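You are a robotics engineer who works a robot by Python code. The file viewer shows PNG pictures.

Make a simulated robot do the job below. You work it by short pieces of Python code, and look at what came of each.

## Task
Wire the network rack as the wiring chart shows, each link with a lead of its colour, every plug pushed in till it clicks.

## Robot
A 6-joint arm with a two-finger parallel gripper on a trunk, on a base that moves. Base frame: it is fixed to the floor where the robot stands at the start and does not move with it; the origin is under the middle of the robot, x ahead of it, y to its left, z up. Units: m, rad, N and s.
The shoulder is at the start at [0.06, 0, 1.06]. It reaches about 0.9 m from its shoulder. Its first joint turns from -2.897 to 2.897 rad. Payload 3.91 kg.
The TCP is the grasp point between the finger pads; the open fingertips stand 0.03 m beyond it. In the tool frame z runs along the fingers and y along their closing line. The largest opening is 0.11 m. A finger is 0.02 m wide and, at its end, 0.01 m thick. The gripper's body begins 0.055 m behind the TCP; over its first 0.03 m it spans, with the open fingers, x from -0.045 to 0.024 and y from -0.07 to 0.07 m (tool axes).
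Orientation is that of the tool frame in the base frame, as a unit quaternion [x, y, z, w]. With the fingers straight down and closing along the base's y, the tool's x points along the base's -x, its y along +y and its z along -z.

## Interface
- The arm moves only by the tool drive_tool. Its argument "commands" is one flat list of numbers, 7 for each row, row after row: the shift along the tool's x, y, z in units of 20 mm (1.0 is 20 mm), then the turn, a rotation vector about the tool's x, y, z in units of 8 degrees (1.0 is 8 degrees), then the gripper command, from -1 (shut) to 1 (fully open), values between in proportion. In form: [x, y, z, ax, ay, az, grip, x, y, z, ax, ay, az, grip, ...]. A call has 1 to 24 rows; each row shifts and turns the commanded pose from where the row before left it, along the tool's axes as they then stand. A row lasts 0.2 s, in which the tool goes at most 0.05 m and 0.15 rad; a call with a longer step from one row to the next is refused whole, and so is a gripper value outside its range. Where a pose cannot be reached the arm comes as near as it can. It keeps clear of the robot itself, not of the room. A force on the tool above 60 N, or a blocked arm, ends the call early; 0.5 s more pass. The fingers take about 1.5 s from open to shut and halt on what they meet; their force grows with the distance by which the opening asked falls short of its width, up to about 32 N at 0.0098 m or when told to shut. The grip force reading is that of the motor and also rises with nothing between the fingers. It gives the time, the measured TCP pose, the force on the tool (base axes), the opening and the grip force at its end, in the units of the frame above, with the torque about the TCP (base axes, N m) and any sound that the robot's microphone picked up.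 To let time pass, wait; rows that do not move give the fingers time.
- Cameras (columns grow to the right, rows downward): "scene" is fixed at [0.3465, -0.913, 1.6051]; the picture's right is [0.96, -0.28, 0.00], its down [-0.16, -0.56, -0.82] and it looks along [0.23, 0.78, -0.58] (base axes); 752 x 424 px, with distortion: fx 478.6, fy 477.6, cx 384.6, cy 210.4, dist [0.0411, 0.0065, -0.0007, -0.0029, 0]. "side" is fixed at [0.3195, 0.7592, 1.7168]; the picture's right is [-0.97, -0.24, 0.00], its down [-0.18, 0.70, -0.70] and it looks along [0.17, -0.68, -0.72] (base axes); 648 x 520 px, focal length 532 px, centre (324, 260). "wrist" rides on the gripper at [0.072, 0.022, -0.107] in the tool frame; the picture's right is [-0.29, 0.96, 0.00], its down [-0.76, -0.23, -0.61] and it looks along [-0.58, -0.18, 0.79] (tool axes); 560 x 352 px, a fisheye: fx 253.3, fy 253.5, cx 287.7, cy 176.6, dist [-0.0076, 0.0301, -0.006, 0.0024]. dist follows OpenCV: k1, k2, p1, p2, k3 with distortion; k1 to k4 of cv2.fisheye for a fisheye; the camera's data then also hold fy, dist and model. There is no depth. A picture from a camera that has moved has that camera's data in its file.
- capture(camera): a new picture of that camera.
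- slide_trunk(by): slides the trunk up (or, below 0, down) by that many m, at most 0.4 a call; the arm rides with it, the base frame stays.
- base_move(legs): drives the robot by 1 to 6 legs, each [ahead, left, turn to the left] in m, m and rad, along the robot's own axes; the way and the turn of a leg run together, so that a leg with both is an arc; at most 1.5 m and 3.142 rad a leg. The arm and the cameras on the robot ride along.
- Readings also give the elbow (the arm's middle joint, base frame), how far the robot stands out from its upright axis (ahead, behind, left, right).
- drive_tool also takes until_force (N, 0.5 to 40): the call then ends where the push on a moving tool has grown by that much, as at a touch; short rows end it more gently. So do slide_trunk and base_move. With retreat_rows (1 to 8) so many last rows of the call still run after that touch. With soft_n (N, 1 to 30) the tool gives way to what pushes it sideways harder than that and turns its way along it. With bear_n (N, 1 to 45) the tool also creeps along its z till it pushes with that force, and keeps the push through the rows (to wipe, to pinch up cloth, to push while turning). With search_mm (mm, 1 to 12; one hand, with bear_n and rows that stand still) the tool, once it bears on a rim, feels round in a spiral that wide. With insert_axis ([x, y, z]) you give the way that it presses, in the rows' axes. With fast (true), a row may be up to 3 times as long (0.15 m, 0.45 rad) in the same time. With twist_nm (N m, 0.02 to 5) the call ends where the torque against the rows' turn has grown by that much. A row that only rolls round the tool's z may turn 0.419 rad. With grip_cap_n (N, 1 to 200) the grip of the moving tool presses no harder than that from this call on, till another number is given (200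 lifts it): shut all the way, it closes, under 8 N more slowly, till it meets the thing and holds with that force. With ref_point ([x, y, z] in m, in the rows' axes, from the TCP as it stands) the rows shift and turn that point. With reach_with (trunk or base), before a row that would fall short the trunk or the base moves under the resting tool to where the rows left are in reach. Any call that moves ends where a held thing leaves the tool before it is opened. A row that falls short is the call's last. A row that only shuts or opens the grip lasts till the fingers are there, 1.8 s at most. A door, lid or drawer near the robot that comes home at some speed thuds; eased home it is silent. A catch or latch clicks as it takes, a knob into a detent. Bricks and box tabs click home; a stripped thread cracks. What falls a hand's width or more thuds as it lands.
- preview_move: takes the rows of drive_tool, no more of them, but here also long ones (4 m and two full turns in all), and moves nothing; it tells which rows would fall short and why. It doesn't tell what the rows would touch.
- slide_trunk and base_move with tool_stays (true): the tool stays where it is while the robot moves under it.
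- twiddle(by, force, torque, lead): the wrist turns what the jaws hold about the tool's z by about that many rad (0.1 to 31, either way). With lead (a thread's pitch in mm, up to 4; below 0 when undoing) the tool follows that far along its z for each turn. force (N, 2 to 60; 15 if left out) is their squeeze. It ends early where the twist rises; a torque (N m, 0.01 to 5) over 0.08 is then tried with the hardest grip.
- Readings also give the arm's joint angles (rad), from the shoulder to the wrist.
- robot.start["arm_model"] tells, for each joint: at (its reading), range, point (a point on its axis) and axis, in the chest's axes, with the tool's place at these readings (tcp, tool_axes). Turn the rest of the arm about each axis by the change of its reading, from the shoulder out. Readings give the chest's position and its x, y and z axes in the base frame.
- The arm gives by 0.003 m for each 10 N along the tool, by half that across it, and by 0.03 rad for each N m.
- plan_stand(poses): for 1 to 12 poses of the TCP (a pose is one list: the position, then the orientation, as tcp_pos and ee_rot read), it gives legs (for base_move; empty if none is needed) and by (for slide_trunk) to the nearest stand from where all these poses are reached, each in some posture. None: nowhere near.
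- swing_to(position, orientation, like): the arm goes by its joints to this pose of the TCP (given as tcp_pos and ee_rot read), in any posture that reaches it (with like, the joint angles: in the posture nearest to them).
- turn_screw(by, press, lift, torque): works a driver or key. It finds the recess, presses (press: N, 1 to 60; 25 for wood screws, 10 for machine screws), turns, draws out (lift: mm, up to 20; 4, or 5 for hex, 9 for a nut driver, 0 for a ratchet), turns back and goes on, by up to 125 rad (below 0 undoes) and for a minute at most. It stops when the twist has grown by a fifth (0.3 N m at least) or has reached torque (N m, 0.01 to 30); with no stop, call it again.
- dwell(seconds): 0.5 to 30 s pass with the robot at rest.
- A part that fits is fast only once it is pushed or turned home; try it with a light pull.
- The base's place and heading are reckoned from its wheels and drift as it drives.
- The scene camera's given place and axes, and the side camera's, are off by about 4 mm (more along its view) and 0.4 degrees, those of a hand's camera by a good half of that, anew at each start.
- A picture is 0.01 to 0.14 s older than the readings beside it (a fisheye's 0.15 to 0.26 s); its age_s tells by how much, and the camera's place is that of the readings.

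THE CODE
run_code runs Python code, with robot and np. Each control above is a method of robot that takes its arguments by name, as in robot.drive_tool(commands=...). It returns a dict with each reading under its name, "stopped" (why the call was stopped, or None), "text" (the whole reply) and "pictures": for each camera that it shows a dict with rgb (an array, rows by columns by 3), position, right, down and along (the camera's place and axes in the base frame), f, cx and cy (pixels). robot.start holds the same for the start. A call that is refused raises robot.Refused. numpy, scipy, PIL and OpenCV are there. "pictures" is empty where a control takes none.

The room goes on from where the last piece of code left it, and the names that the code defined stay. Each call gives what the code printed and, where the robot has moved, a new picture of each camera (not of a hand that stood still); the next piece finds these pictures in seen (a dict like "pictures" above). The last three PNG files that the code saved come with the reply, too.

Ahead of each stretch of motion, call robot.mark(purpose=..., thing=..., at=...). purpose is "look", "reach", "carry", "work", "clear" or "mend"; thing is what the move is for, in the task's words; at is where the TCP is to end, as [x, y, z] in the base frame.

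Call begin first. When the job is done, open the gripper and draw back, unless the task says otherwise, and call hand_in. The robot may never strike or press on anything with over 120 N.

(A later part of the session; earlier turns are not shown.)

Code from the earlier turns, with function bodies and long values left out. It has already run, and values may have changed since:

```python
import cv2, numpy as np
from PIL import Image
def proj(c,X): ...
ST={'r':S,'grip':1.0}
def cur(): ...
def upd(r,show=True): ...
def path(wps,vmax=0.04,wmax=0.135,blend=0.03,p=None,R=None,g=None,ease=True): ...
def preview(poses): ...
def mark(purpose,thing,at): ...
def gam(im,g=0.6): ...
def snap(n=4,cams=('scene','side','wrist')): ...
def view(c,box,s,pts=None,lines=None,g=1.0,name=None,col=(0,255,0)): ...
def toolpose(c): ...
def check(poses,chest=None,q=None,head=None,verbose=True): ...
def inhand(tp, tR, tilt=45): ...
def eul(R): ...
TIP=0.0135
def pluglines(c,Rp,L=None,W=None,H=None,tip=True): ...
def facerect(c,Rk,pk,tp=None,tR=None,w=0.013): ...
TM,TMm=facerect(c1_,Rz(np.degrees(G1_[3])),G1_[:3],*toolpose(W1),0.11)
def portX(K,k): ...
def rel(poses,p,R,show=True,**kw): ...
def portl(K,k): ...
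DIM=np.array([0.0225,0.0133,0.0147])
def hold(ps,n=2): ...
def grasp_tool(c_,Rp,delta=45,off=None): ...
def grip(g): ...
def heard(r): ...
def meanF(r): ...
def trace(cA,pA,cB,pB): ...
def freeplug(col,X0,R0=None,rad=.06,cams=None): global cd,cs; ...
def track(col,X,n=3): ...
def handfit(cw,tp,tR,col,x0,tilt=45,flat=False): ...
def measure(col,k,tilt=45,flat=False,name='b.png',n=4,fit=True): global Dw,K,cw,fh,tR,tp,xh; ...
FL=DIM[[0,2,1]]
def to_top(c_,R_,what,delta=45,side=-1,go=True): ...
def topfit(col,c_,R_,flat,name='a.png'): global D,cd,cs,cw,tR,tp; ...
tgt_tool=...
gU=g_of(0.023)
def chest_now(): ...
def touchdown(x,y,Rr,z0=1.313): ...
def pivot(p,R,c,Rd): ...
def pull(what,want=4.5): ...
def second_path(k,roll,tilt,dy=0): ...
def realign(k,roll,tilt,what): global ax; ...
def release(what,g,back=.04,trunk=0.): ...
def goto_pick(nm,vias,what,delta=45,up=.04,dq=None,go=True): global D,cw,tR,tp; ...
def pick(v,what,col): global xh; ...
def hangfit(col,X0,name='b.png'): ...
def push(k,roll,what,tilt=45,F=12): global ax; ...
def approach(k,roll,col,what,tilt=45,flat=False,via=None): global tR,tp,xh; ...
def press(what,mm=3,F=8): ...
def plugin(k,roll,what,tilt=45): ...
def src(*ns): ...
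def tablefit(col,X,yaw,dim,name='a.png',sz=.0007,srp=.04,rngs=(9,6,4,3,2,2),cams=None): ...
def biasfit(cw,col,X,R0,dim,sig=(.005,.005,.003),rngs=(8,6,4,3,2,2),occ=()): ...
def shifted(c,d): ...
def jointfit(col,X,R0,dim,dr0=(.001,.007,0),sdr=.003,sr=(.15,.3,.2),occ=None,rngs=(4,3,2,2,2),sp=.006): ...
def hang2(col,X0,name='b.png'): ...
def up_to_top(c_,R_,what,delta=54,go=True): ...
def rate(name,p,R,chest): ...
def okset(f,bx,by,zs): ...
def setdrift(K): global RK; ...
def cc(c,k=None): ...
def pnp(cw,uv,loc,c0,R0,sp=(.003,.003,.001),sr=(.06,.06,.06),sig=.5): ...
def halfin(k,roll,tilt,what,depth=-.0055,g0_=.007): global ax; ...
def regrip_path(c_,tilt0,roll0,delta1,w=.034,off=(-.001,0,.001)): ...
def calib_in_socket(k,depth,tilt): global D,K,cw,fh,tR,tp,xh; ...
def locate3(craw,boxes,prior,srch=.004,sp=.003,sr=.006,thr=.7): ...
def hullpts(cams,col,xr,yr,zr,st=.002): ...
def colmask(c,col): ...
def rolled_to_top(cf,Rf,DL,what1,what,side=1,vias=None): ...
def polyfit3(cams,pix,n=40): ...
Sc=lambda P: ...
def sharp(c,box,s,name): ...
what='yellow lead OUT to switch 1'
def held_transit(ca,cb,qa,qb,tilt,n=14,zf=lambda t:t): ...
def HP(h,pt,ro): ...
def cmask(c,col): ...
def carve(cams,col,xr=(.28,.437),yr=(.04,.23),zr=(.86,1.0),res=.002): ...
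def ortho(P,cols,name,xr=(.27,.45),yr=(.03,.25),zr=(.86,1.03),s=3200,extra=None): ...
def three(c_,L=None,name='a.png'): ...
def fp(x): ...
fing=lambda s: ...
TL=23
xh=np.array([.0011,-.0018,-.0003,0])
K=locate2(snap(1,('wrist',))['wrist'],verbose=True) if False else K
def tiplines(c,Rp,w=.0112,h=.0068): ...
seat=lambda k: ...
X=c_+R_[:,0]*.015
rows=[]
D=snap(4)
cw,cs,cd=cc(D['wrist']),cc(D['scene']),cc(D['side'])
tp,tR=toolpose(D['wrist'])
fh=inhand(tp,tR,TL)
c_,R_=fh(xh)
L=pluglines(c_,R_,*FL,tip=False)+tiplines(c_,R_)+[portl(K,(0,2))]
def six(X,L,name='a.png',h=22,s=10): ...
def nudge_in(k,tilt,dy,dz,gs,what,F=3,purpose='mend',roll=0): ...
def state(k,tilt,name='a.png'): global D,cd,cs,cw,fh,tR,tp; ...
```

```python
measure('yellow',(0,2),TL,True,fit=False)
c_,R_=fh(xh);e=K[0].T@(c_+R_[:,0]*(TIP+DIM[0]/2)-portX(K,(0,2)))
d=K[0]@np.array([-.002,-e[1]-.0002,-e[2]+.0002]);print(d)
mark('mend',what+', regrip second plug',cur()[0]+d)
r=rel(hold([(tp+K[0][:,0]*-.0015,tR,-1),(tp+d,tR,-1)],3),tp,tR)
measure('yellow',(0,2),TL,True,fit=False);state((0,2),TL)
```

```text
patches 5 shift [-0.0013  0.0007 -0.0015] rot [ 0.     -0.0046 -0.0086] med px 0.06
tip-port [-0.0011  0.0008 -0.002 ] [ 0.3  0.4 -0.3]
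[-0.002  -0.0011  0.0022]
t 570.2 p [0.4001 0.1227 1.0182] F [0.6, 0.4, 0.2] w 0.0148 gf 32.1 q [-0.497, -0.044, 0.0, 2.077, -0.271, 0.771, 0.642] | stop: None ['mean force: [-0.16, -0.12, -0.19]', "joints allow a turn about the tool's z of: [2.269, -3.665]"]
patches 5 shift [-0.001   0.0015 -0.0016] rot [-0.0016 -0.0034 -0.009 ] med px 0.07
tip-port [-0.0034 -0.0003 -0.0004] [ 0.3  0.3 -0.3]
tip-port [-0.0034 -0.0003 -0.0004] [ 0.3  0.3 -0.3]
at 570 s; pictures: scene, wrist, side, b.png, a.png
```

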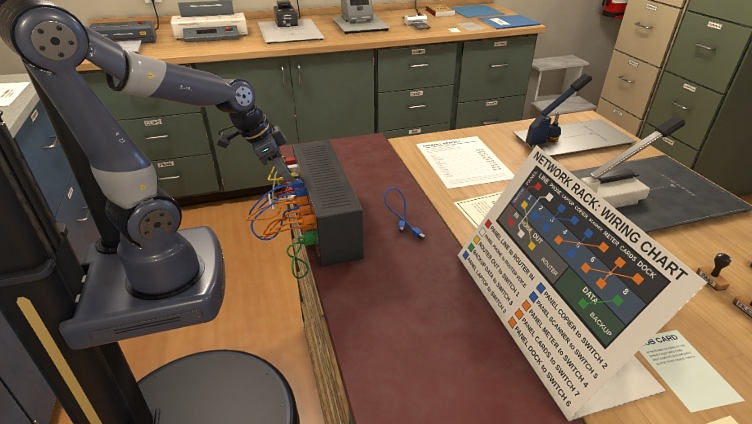

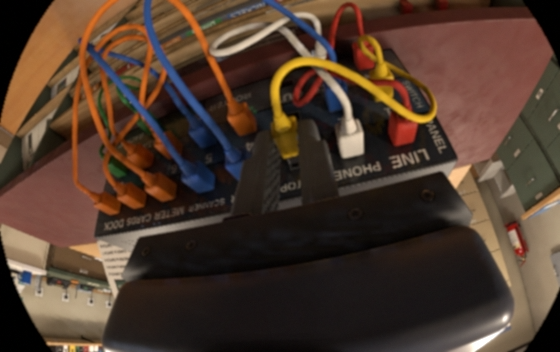

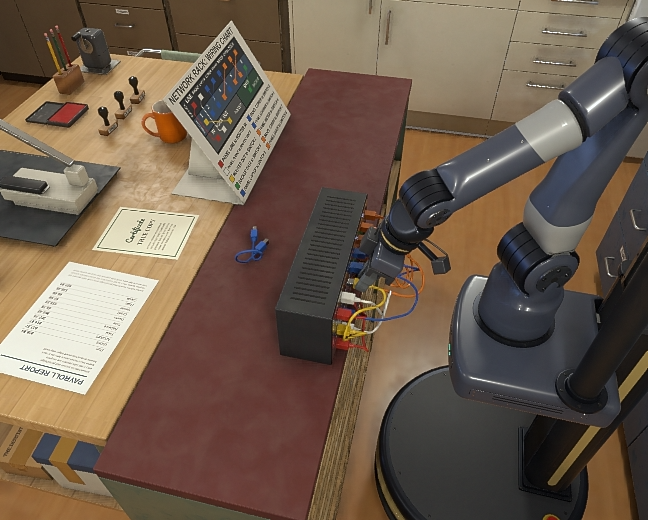

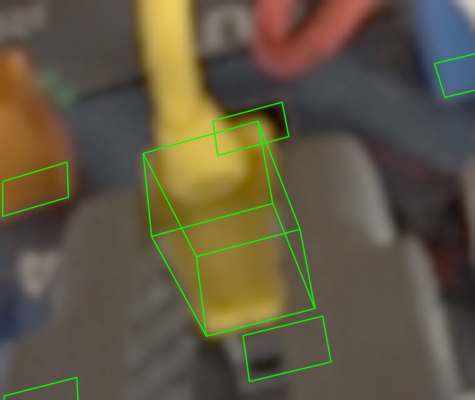

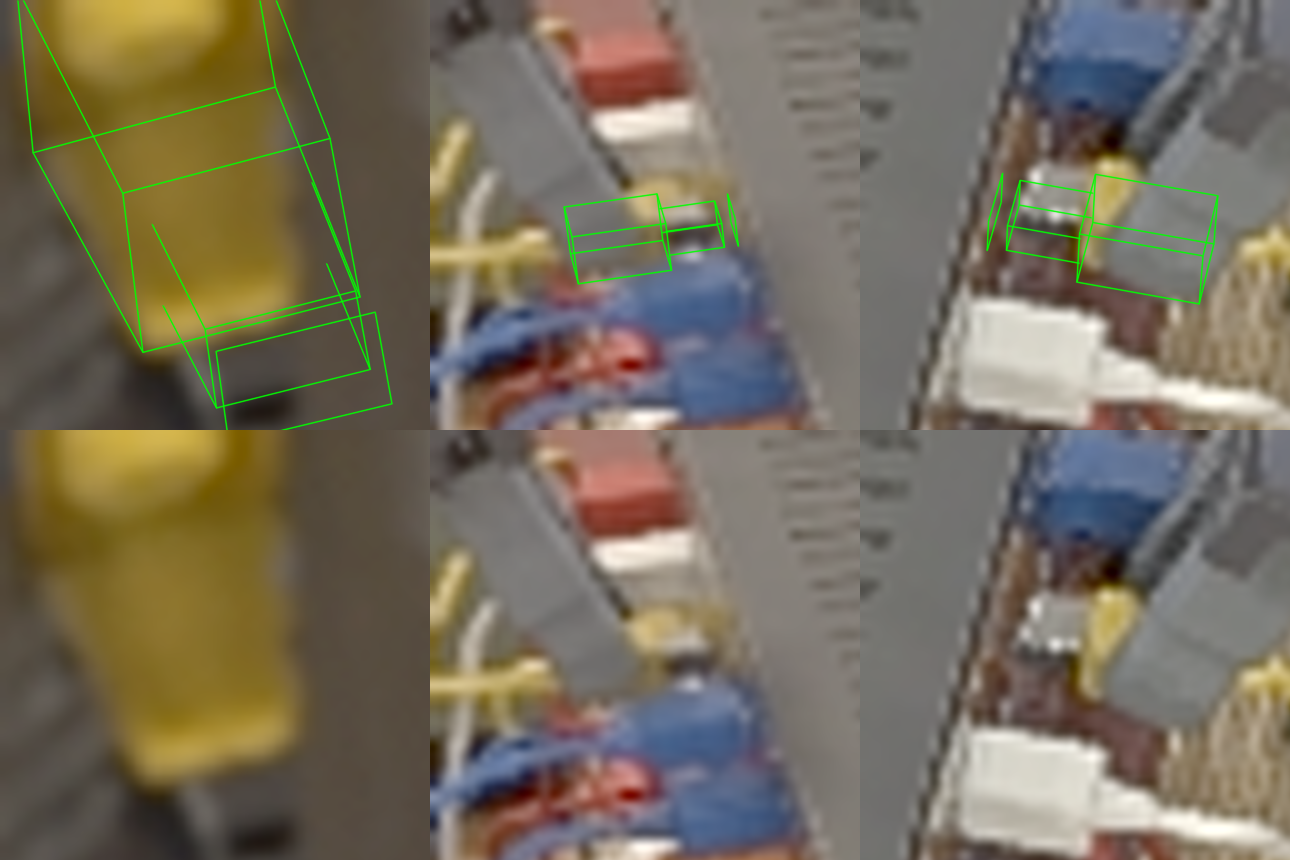

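```python
r=nudge_in((0,2),TL,0,-.0005,[.003,.0015,0,-.0015,-.003,-.0045,-.0058],what+', regrip second plug')
measure('yellow',(0,2),TL,True,fit=False);state((0,2),TL)
```

```text
t 571.8 p [0.4025 0.1228 1.0172] F [-0.7, 0.6, 0.7] w 0.0148 gf 32.5 q [-0.489, -0.038, 0.0, 2.072, -0.264, 0.764, 0.639] | stop: stopped in row 5: the force on the tool changed by as much as was asked; the commanded pose now lies on the row's line, as far along as the tool got ["joints allow a turn about the tool's z of: [2.269, -3.665]", "stopped in row 5: the force on the tool changed by as much as was asked; the commanded pose now lies on the row's line, as far along as the tool got"]
short of aim [ 0.0063  0.0013 -0.0004] [-0.7  0.6  0.7] []
patches 5 shift [-0.0002  0.0007 -0.0001] rot [-0.0027 -0.0054 -0.0136] med px 0.08
tip-port [-0.0001 -0.0005  0.0004] [-0.   0.2  0.3]
tip-port [-0.0001 -0.0005  0.0004] [-0.   0.2  0.3]
at 572 s; pictures: scene, wrist, side, b.png, a.png
```

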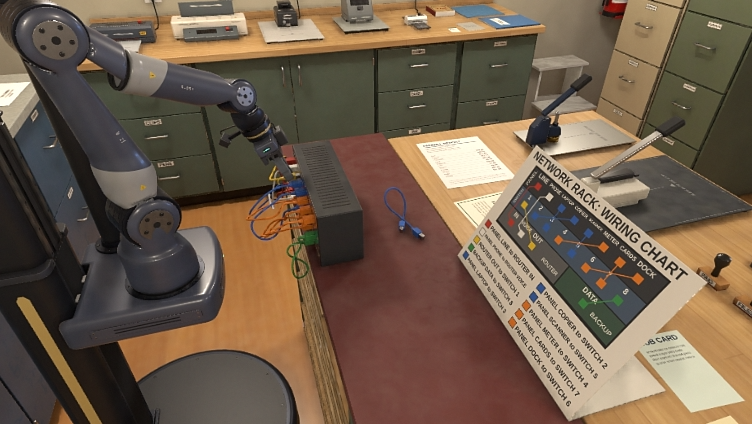

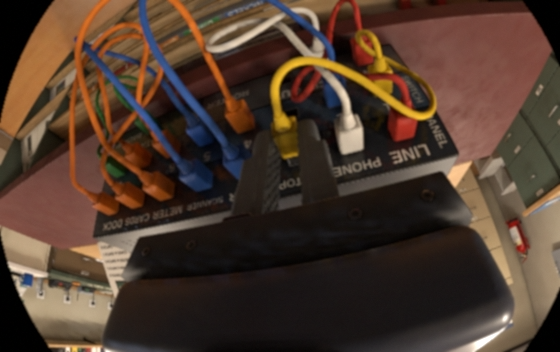

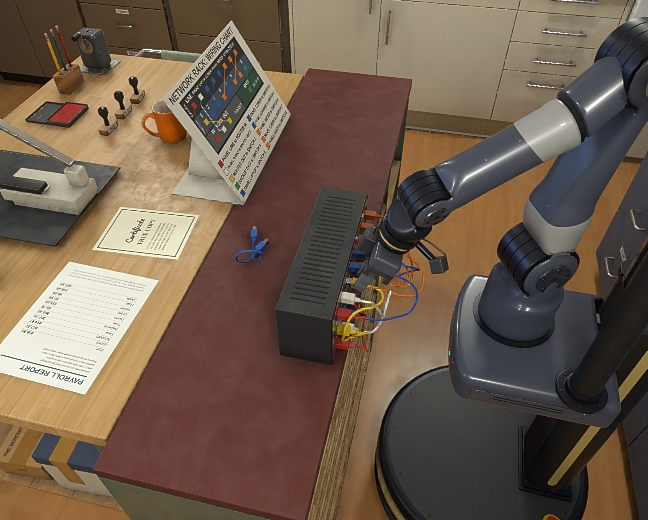

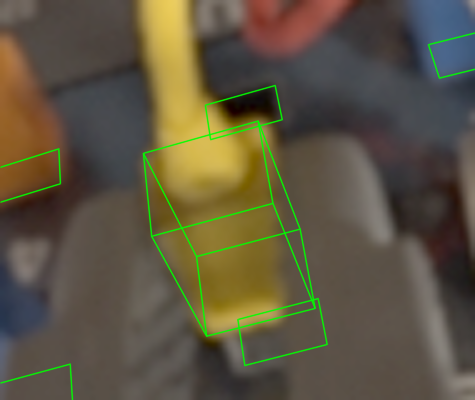

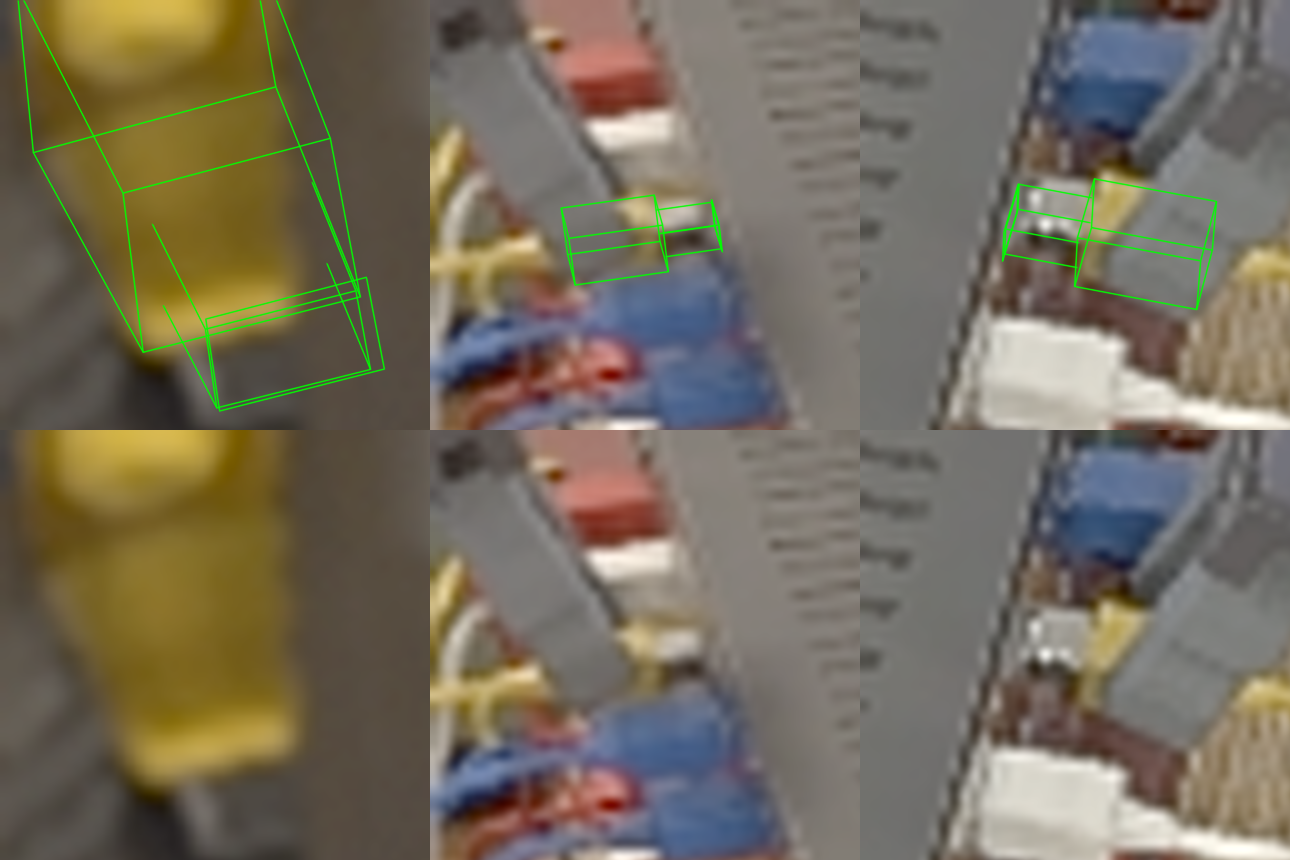

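```python
p0=cur()[0];ax=tR.T@K[0][:,0];lat=tR.T@(K[0]@[0,.0003,-.0002])
mark('mend',what+', regrip second plug',p0+K[0][:,0]*.0053)
rows=[*map(float,(ax*.001+lat)/.02),0,0,0,-1]+[*map(float,ax*.00107/.02),0,0,0,-1]*4+[0,0,0,0,0,0,-1]*3
r=upd(robot.drive_tool(commands=rows,until_force=9));print((cur()[0]-p0)@K[0],meanF(r),heard(r))
state((0,2),TL)
```

```text
t 573.5 p [0.4079 0.1246 1.0175] F [-4.8, 0.2, 3.5] w 0.0148 gf 32.3 q [-0.482, -0.023, 0.0, 2.058, -0.26, 0.763, 0.632] | stop: None ['mean force: [-3.75, 0.07, 3.09]', "joints allow a turn about the tool's z of: [2.269, -3.665]"]
[0.0054 0.0017 0.0003] [-3.75  0.07  3.09] []
tip-port [ 0.0043 -0.0001  0.    ] [0.  0.2 0.3]
at 574 s; pictures: scene, wrist, side, a.png
```

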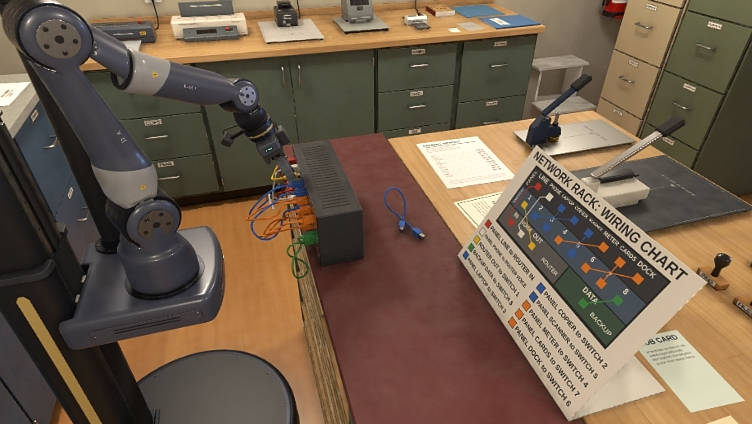

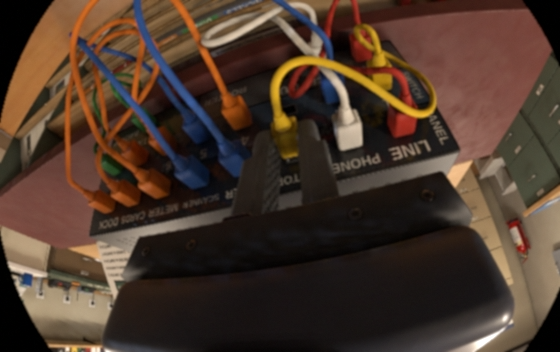

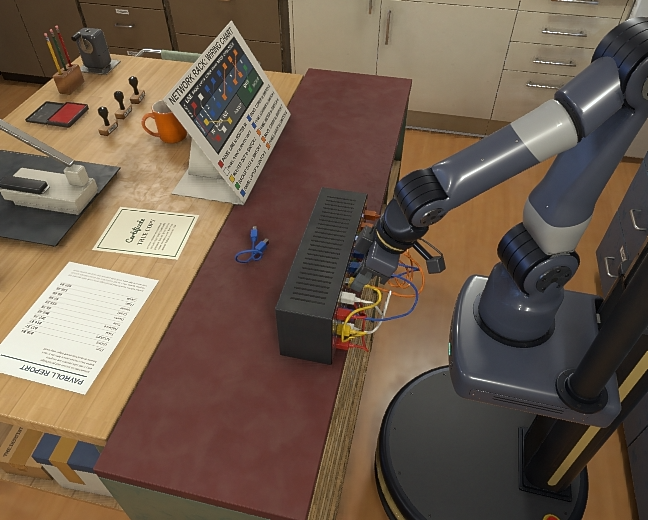

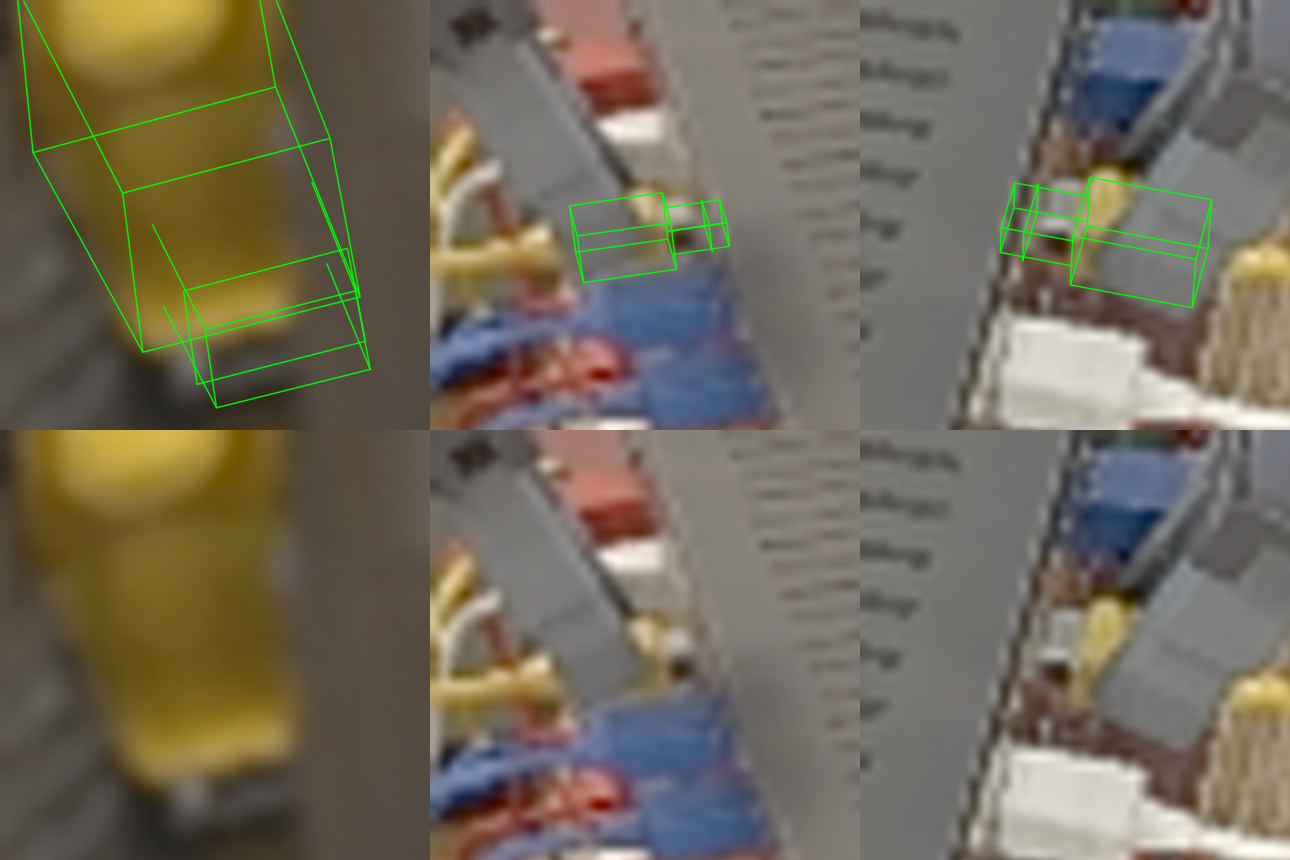

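```python
mark('mend',what+', regrip second plug',cur()[0])
up=tR.T@np.array([0,0,.0004])
r=upd(robot.drive_tool(commands=[*map(float,up/.02),0,0,0,-1,0,0,0,0,0,0,-1]));print(meanF(r),heard(r))
r=grip(gU);print(heard(r))
state((0,2),TL)
```

```text
t 574.0 p [0.4082 0.1245 1.0176] F [-4.9, 0.8, 1.3] w 0.0148 gf 32.2 q [-0.48, -0.021, 0.0, 2.054, -0.257, 0.766, 0.627] | stop: None ["joints allow a turn about the tool's z of: [2.269, -3.665]"]
[-4.9  0.8  1.3] []
t 575.5 p [0.4079 0.1244 1.0174] F [0.2, -0.3, 0.0] w 0.0229 gf 0.0 q [-0.482, -0.023, 0.0, 2.056, -0.262, 0.768, 0.634] | stop: None ['mean force: [-0.22, -0.67, 0.18]', "joints allow a turn about the tool's z of: [2.269, -3.665]"]
[]
tip-port [ 0.0042 -0.0006 -0.0003] [-0.1  0.5  0.1]
at 575 s; pictures: scene, wrist, side, a.png
```

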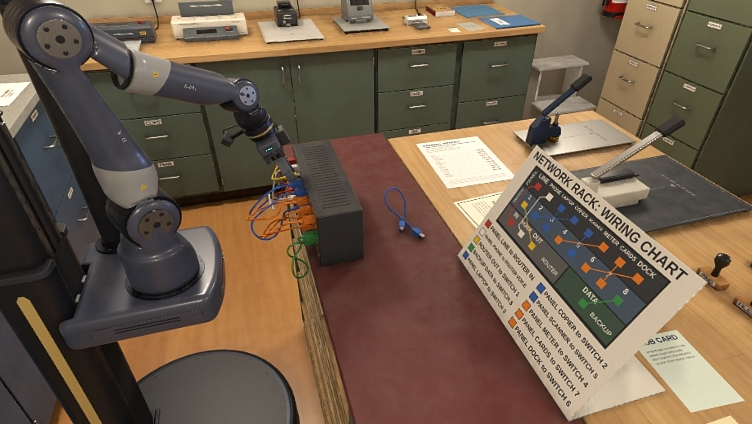

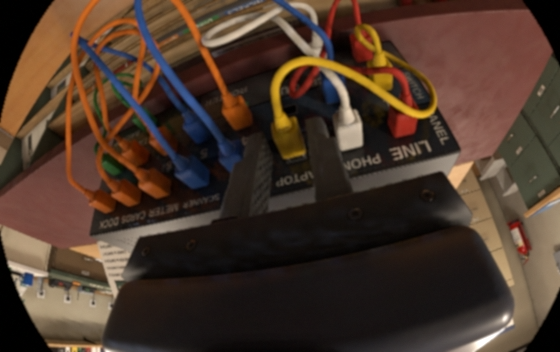

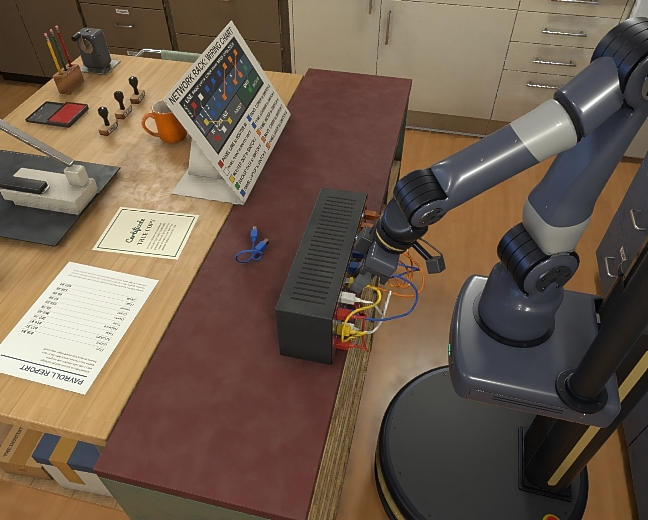

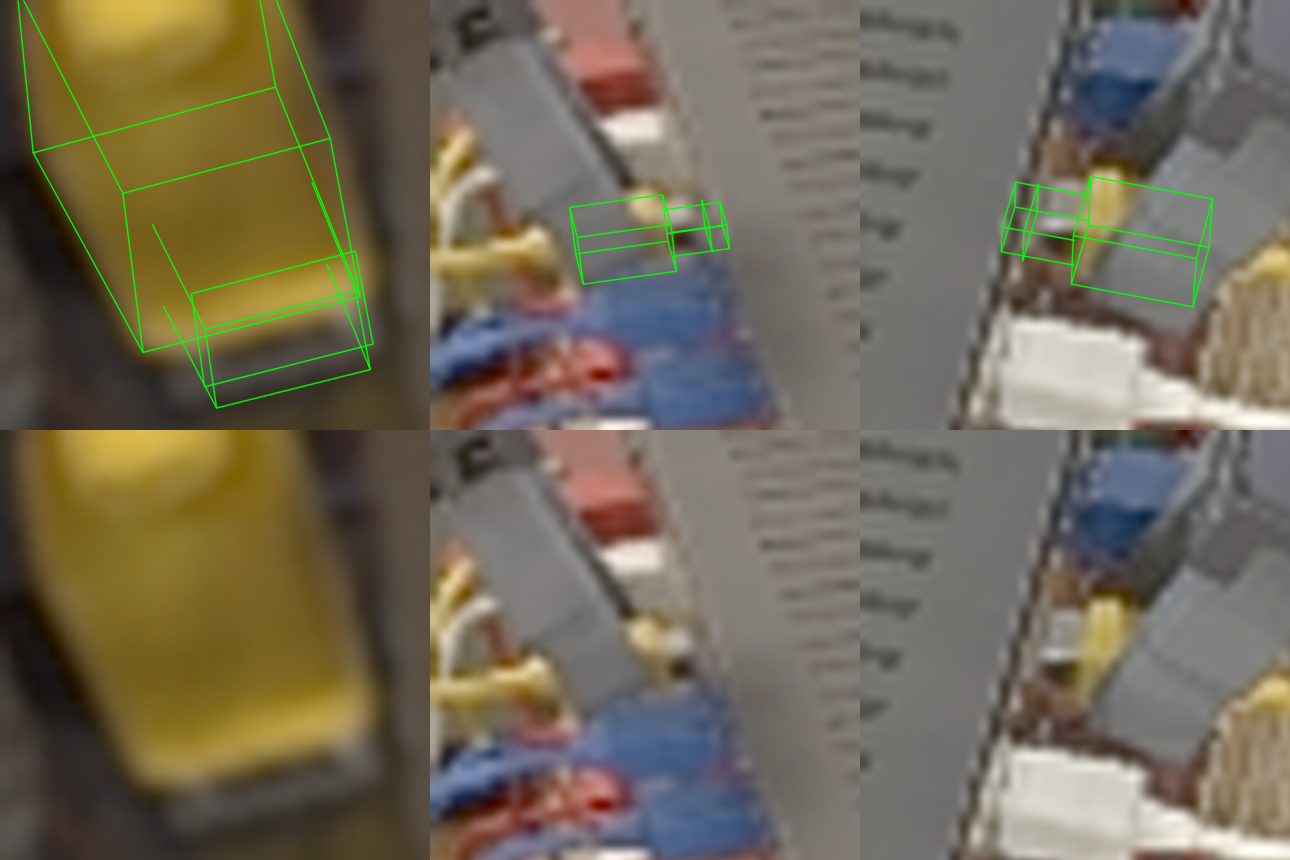

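```python
c_,R_=fh(xh);cS=c_+K[0]@[0,.0004,0];DL=32;TL=58
off0=np.array([-xh[0],0,-xh[1]]);off1=np.array([.0015,0,-.0003])
ts=np.cumsum([.4,.8,1,1,1,1,1,.8,.4]);ts/=ts[-1]
ps=[(*grasp_tool(cS,K[0],67*(1-t)+DL*t,off0*(1-t)+off1*t),gU) for t in ts]
o=check(ps);preview(ps)
mark('mend',what+', regrip second plug',ps[-1][0]);r=rel(hold(ps,3),tp,tR);print(meanF(r),heard(r))
xh=np.array([-off1[0],-off1[2],0,0]);state((0,2),TL)
```

```text
{'n': 9, 'err': np.float64(0.0), 'elbx': np.float64(0.008), 'step': array([0.04, 0.03, 0.05, 0.26, 0.07, 0.28]), 'marg': array([2.07, 1.37, 0.21, 1.11, 1.28, 0.73]), 'q': array([-0.79, -0.02,  2.44, -1.75,  0.66,  2.27]), 'minq5': np.float64(0.42), 'clr': {('rack', 'fing'): (0.01, 0)}}
9 every row is in reach
t 577.9 p [0.3971 0.1235 1.0036] F [0.4, -1.0, 1.0] w 0.0229 gf 0.1 q [-0.785, -0.01, 0.0, 2.443, -1.777, 0.661, 2.3] | stop: None ['mean force: [-0.56, 0.16, 0.12]', "joints allow a turn about the tool's z of: [0.698, -5.236]"]
[-0.56  0.16  0.12] []
tip-port [ 0.005  -0.0012  0.0006] [ 0.  -0.6  0.2]
at 578 s; pictures: scene, wrist, side, a.png
```

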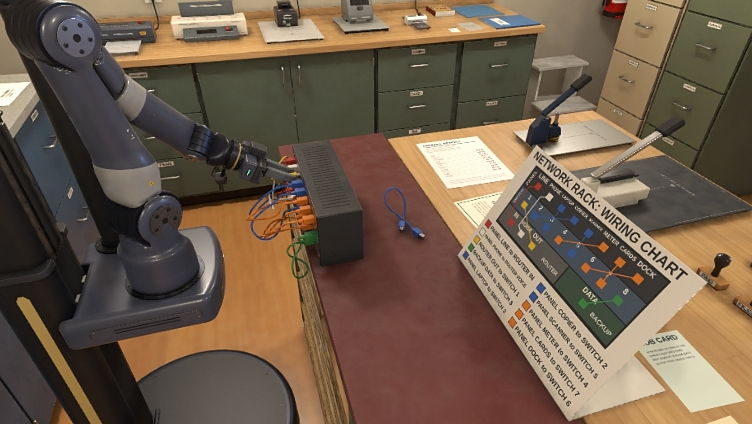

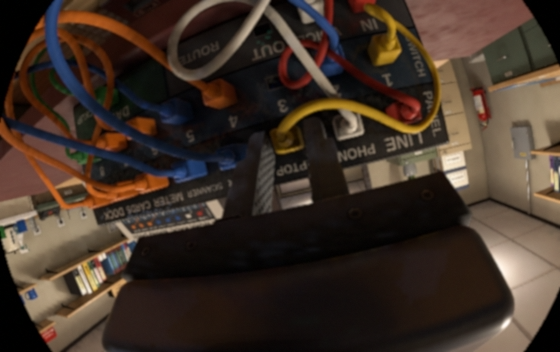

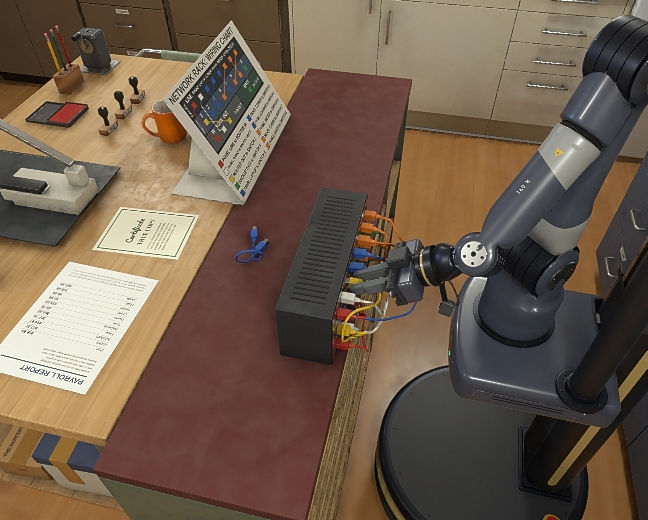

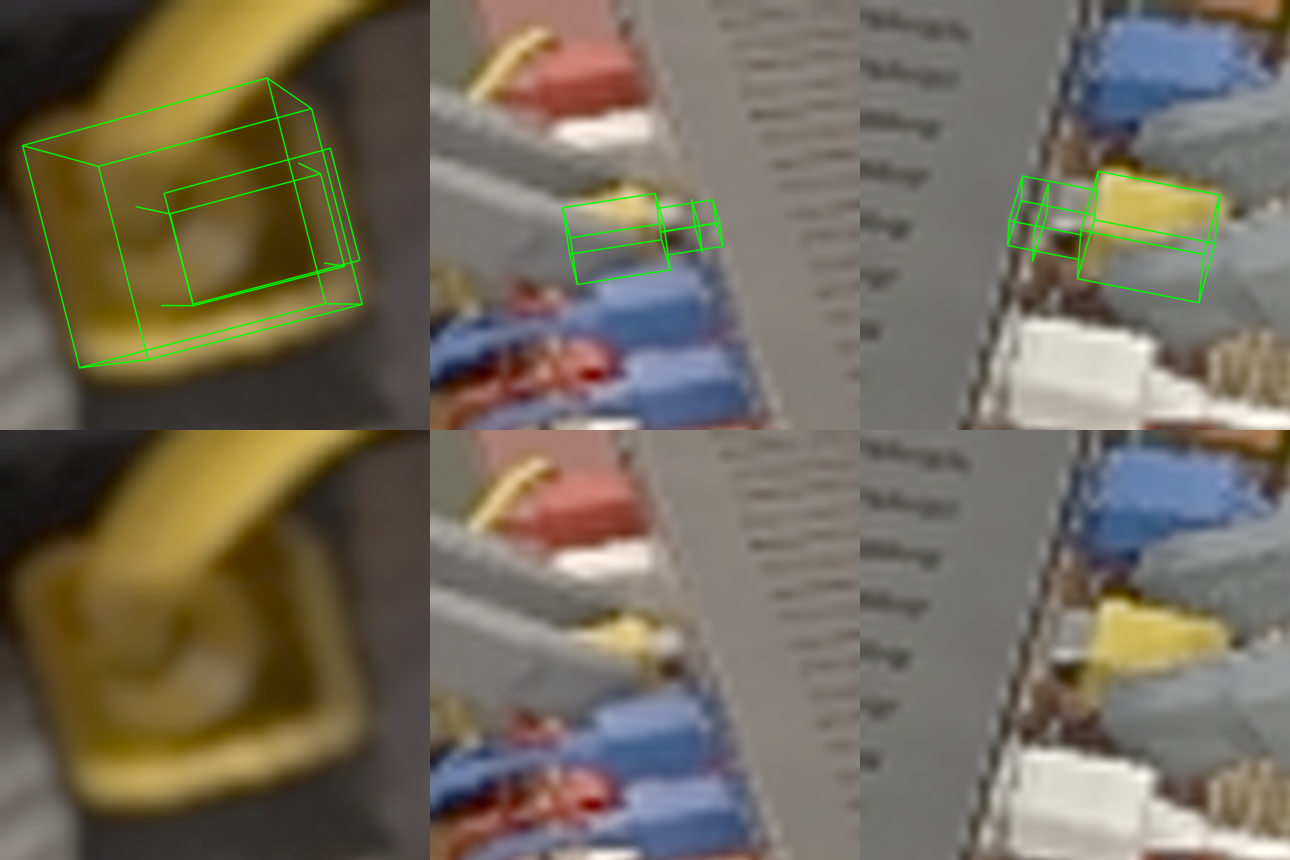

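```python
d=tR.T@(K[0]@[0,.0005,0]);upd(robot.drive_tool(commands=[*map(float,d/.02),0,0,0,gU]),False)
r=grip(-1);print(meanF(r),heard(r))
calib_in_socket((0,2),.0047,TL);xh_s=xh.copy();print(portX(K,(0,2)),eul(K[0]))
W6=cw;view(cw,(130,0,460,170),4,g=.55,name='b.png')
```

```text
t 579.0 p [0.3978 0.1248 1.0051] F [-0.6, -1.4, 0.0] w 0.015 gf 31.7 q [-0.792, -0.012, 0.0, 2.44, -1.765, 0.667, 2.292] | stop: None ['mean force: [0.3, -0.93, 0.15]', "joints allow a turn about the tool's z of: [0.698, -5.236]"]
[ 0.3  -0.93  0.15] []
patches 11 shift [-0.0021  0.0003  0.0008] rot [-0.0012  0.0053 -0.0078] med px 0.14
xh from socket [-0.0023  0.0009 -0.0014  0.    ] rack in hand [0.4 1.3 0. ]
[0.4399 0.1238 0.99  ] [ 1.5  0.3 -0.1]
at 579 s; pictures: scene, wrist, side, a.png, b.png
```

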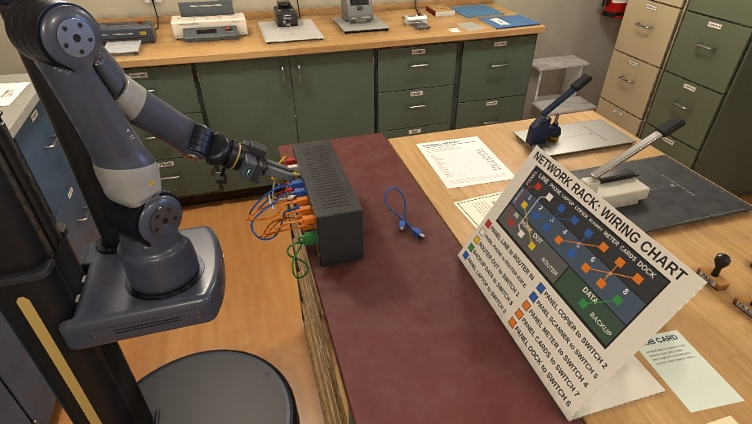

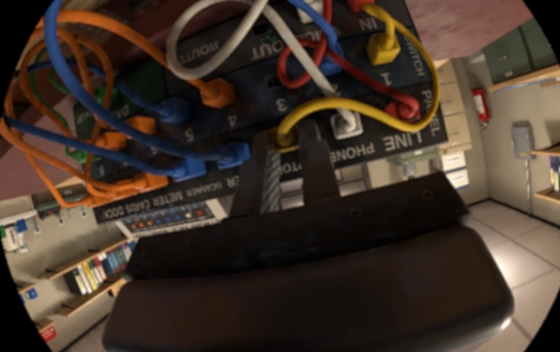

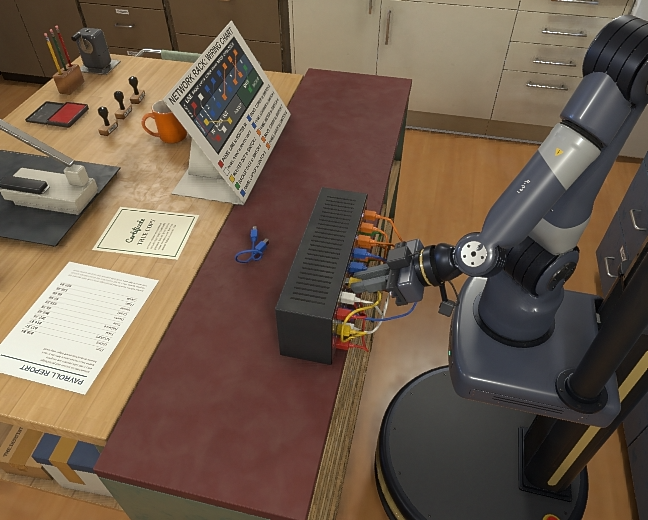

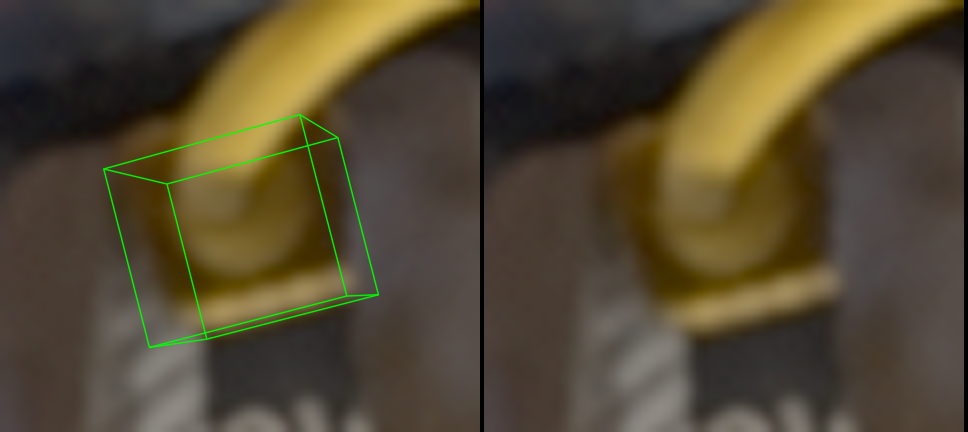

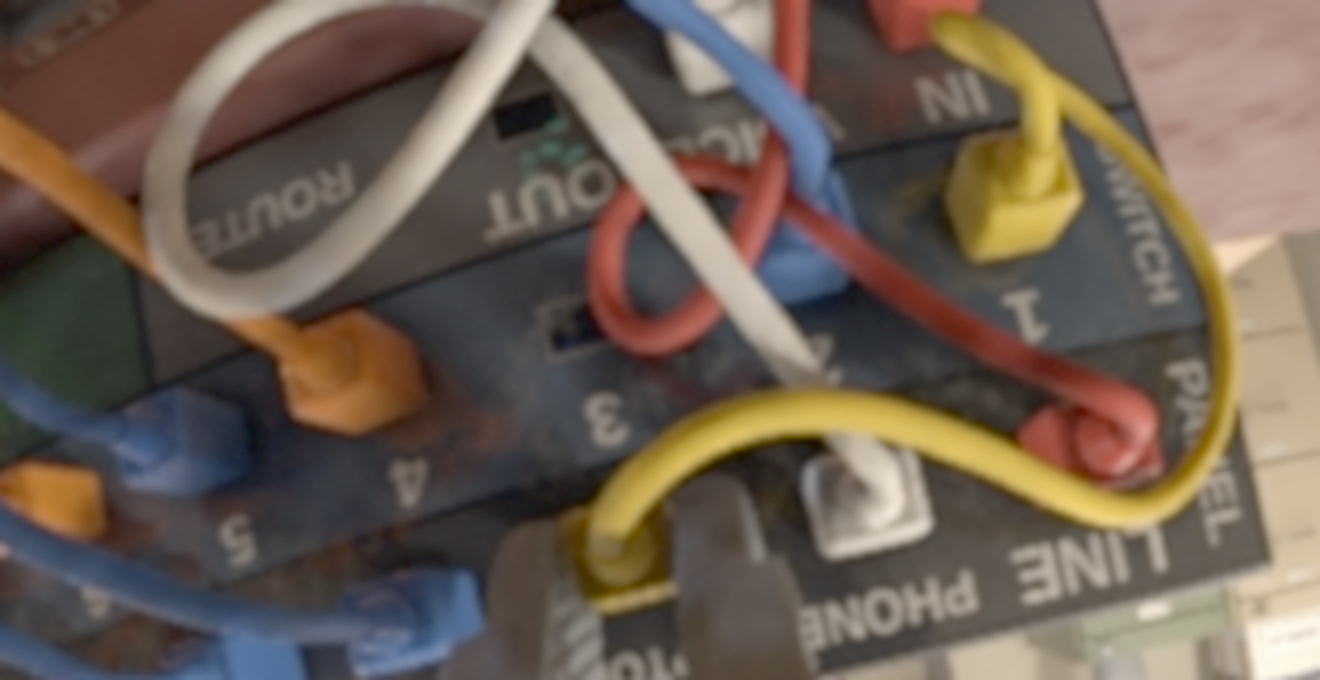

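```python
xh=np.array([-.0023,.0007,-.001,0]);fh=inhand(tp,tR,TL);c_,R_=fh(xh)
a=K[0][:,0];cA=np.array([.3825,.119,c_[2]])
ps=[(tp-a*d,tR,-1) for d in(.002,.005,.009)];ps+=path([(tp-a*.016,tR,-1),(tp+cA-c_,tR,-1)],vmax=.009,blend=.005,p=ps[-1][0],R=tR,ease=False);o=check(ps)
mark('carry',what+', second plug',tgt_tool(K,(2,2),.007,0,xh,TL)[0]);r=rel(ps,tp,tR,until_force=10);print(heard(r))
if not r['stopped']:
    r=upd(robot.slide_trunk(by=-.042,until_force=6));print(r['chest position'],meanF(r))
    upd(robot.dwell(seconds=.5),False);print(meanF(ST['r']))
state((2,2),TL)
view(cw,(130,0,460,190),4,g=.55,name='b.png')
```

```text
{'n': 7, 'err': np.float64(0.0), 'elbx': np.float64(0.022), 'step': array([0.04, 0.02, 0.01, 0.03, 0.02, 0.01]), 'marg': array([1.88, 1.36, 0.14, 1.11, 1.22, 0.71]), 'q': array([-0.98, -0.11,  2.51, -1.58,  0.79,  2.24]), 'minq5': np.float64(0.58), 'clr': {('rack', 'fing'): (0.015, 0)}}
t 581.2 p [0.3601 0.1186 1.0056] F [-0.3, 1.1, 0.0] w 0.0149 gf 32.0 q [-0.963, -0.113, 0.0, 2.512, -1.588, 0.775, 2.229] | stop: None ["joints allow a turn about the tool's z of: [0.698, -5.236]"]
[]
t 584.3 p [0.3596 0.1187 0.9633] F [-0.7, -0.4, 1.0] w 0.0149 gf 31.5 q [-0.96, -0.106, 0.0, 2.515, -1.604, 0.775, 2.244] | stop: None []
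[0.049, 0.0037, 0.98] [-0.7 -0.4  1. ]
[ 0.03 -0.4   0.37]
tip-port [-0.0316 -0.0047  0.0461] [-0.3 -1.2  0. ]
at 585 s; pictures: scene, wrist, side, a.png, b.png
```

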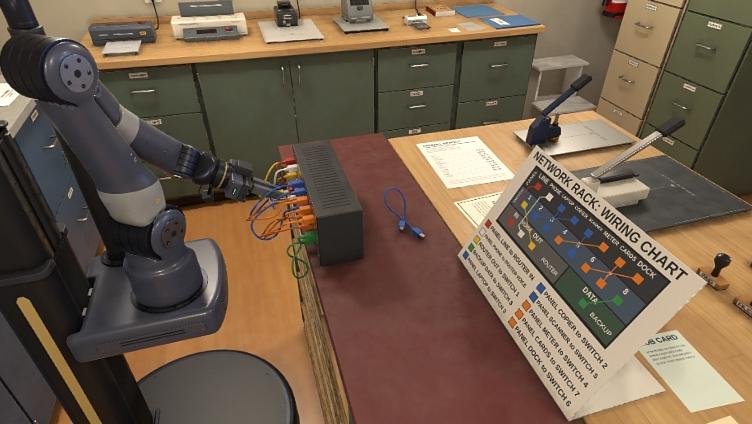

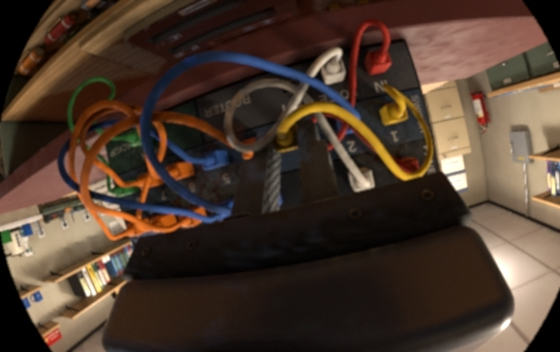

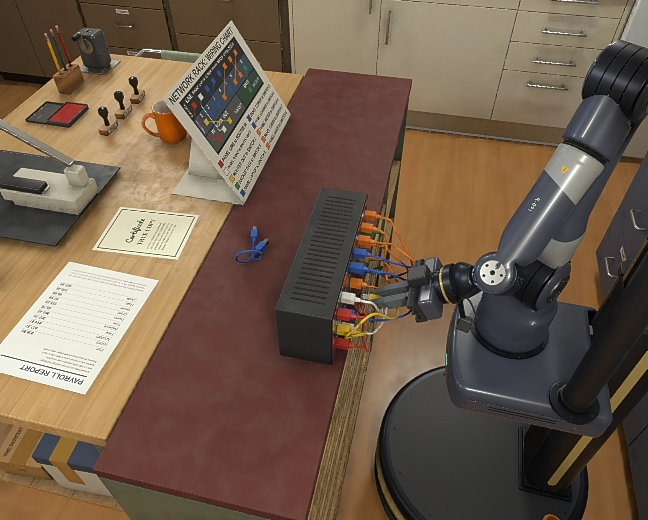

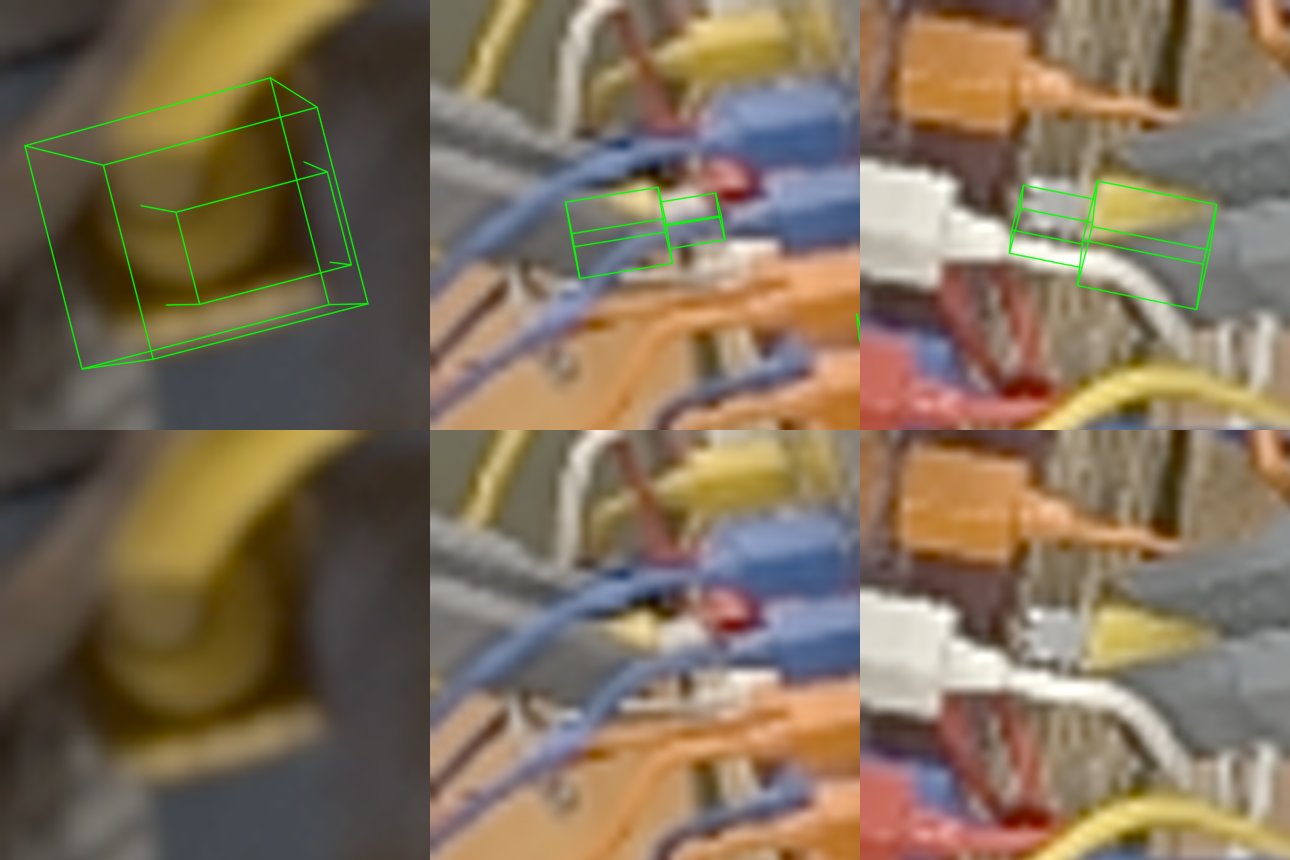

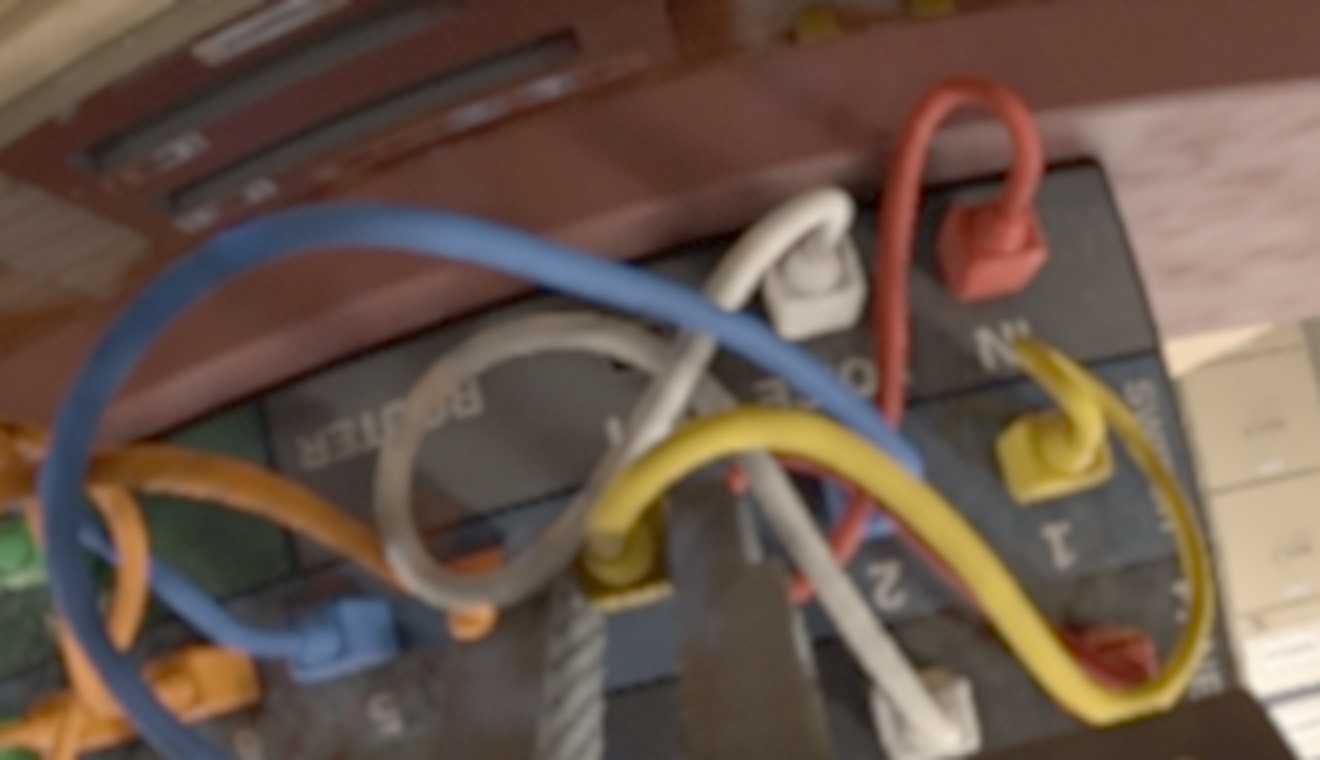

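```python
r=upd(robot.slide_trunk(by=-.040,until_force=6));print(r['chest position'],meanF(r))
upd(robot.dwell(seconds=.5),False);print(meanF(ST['r']))
state((2,2),TL)
view(cw,(130,0,460,190),4,g=.55,name='b.png')
im,m=facerect(cw,*K);Image.fromarray(np.vstack([gam(im,.5)[:,:900],gam(TM,.6)[:,:900]])).save('c.png')
```

```text
t 587.8 p [0.3607 0.12   0.9231] F [0.1, -0.1, 1.4] w 0.0149 gf 32.2 q [-0.965, -0.112, 0.0, 2.512, -1.592, 0.777, 2.234] | stop: None []
[0.0498, 0.0033, 0.9389] [ 0.1 -0.1  1.4]
[ 0.4  -0.24  0.  ]
tip-port [-0.0315 -0.0044  0.0085] [-0.3 -1.3  0.1]
at 588 s; pictures: scene, wrist, side, a.png, b.png, c.png
```

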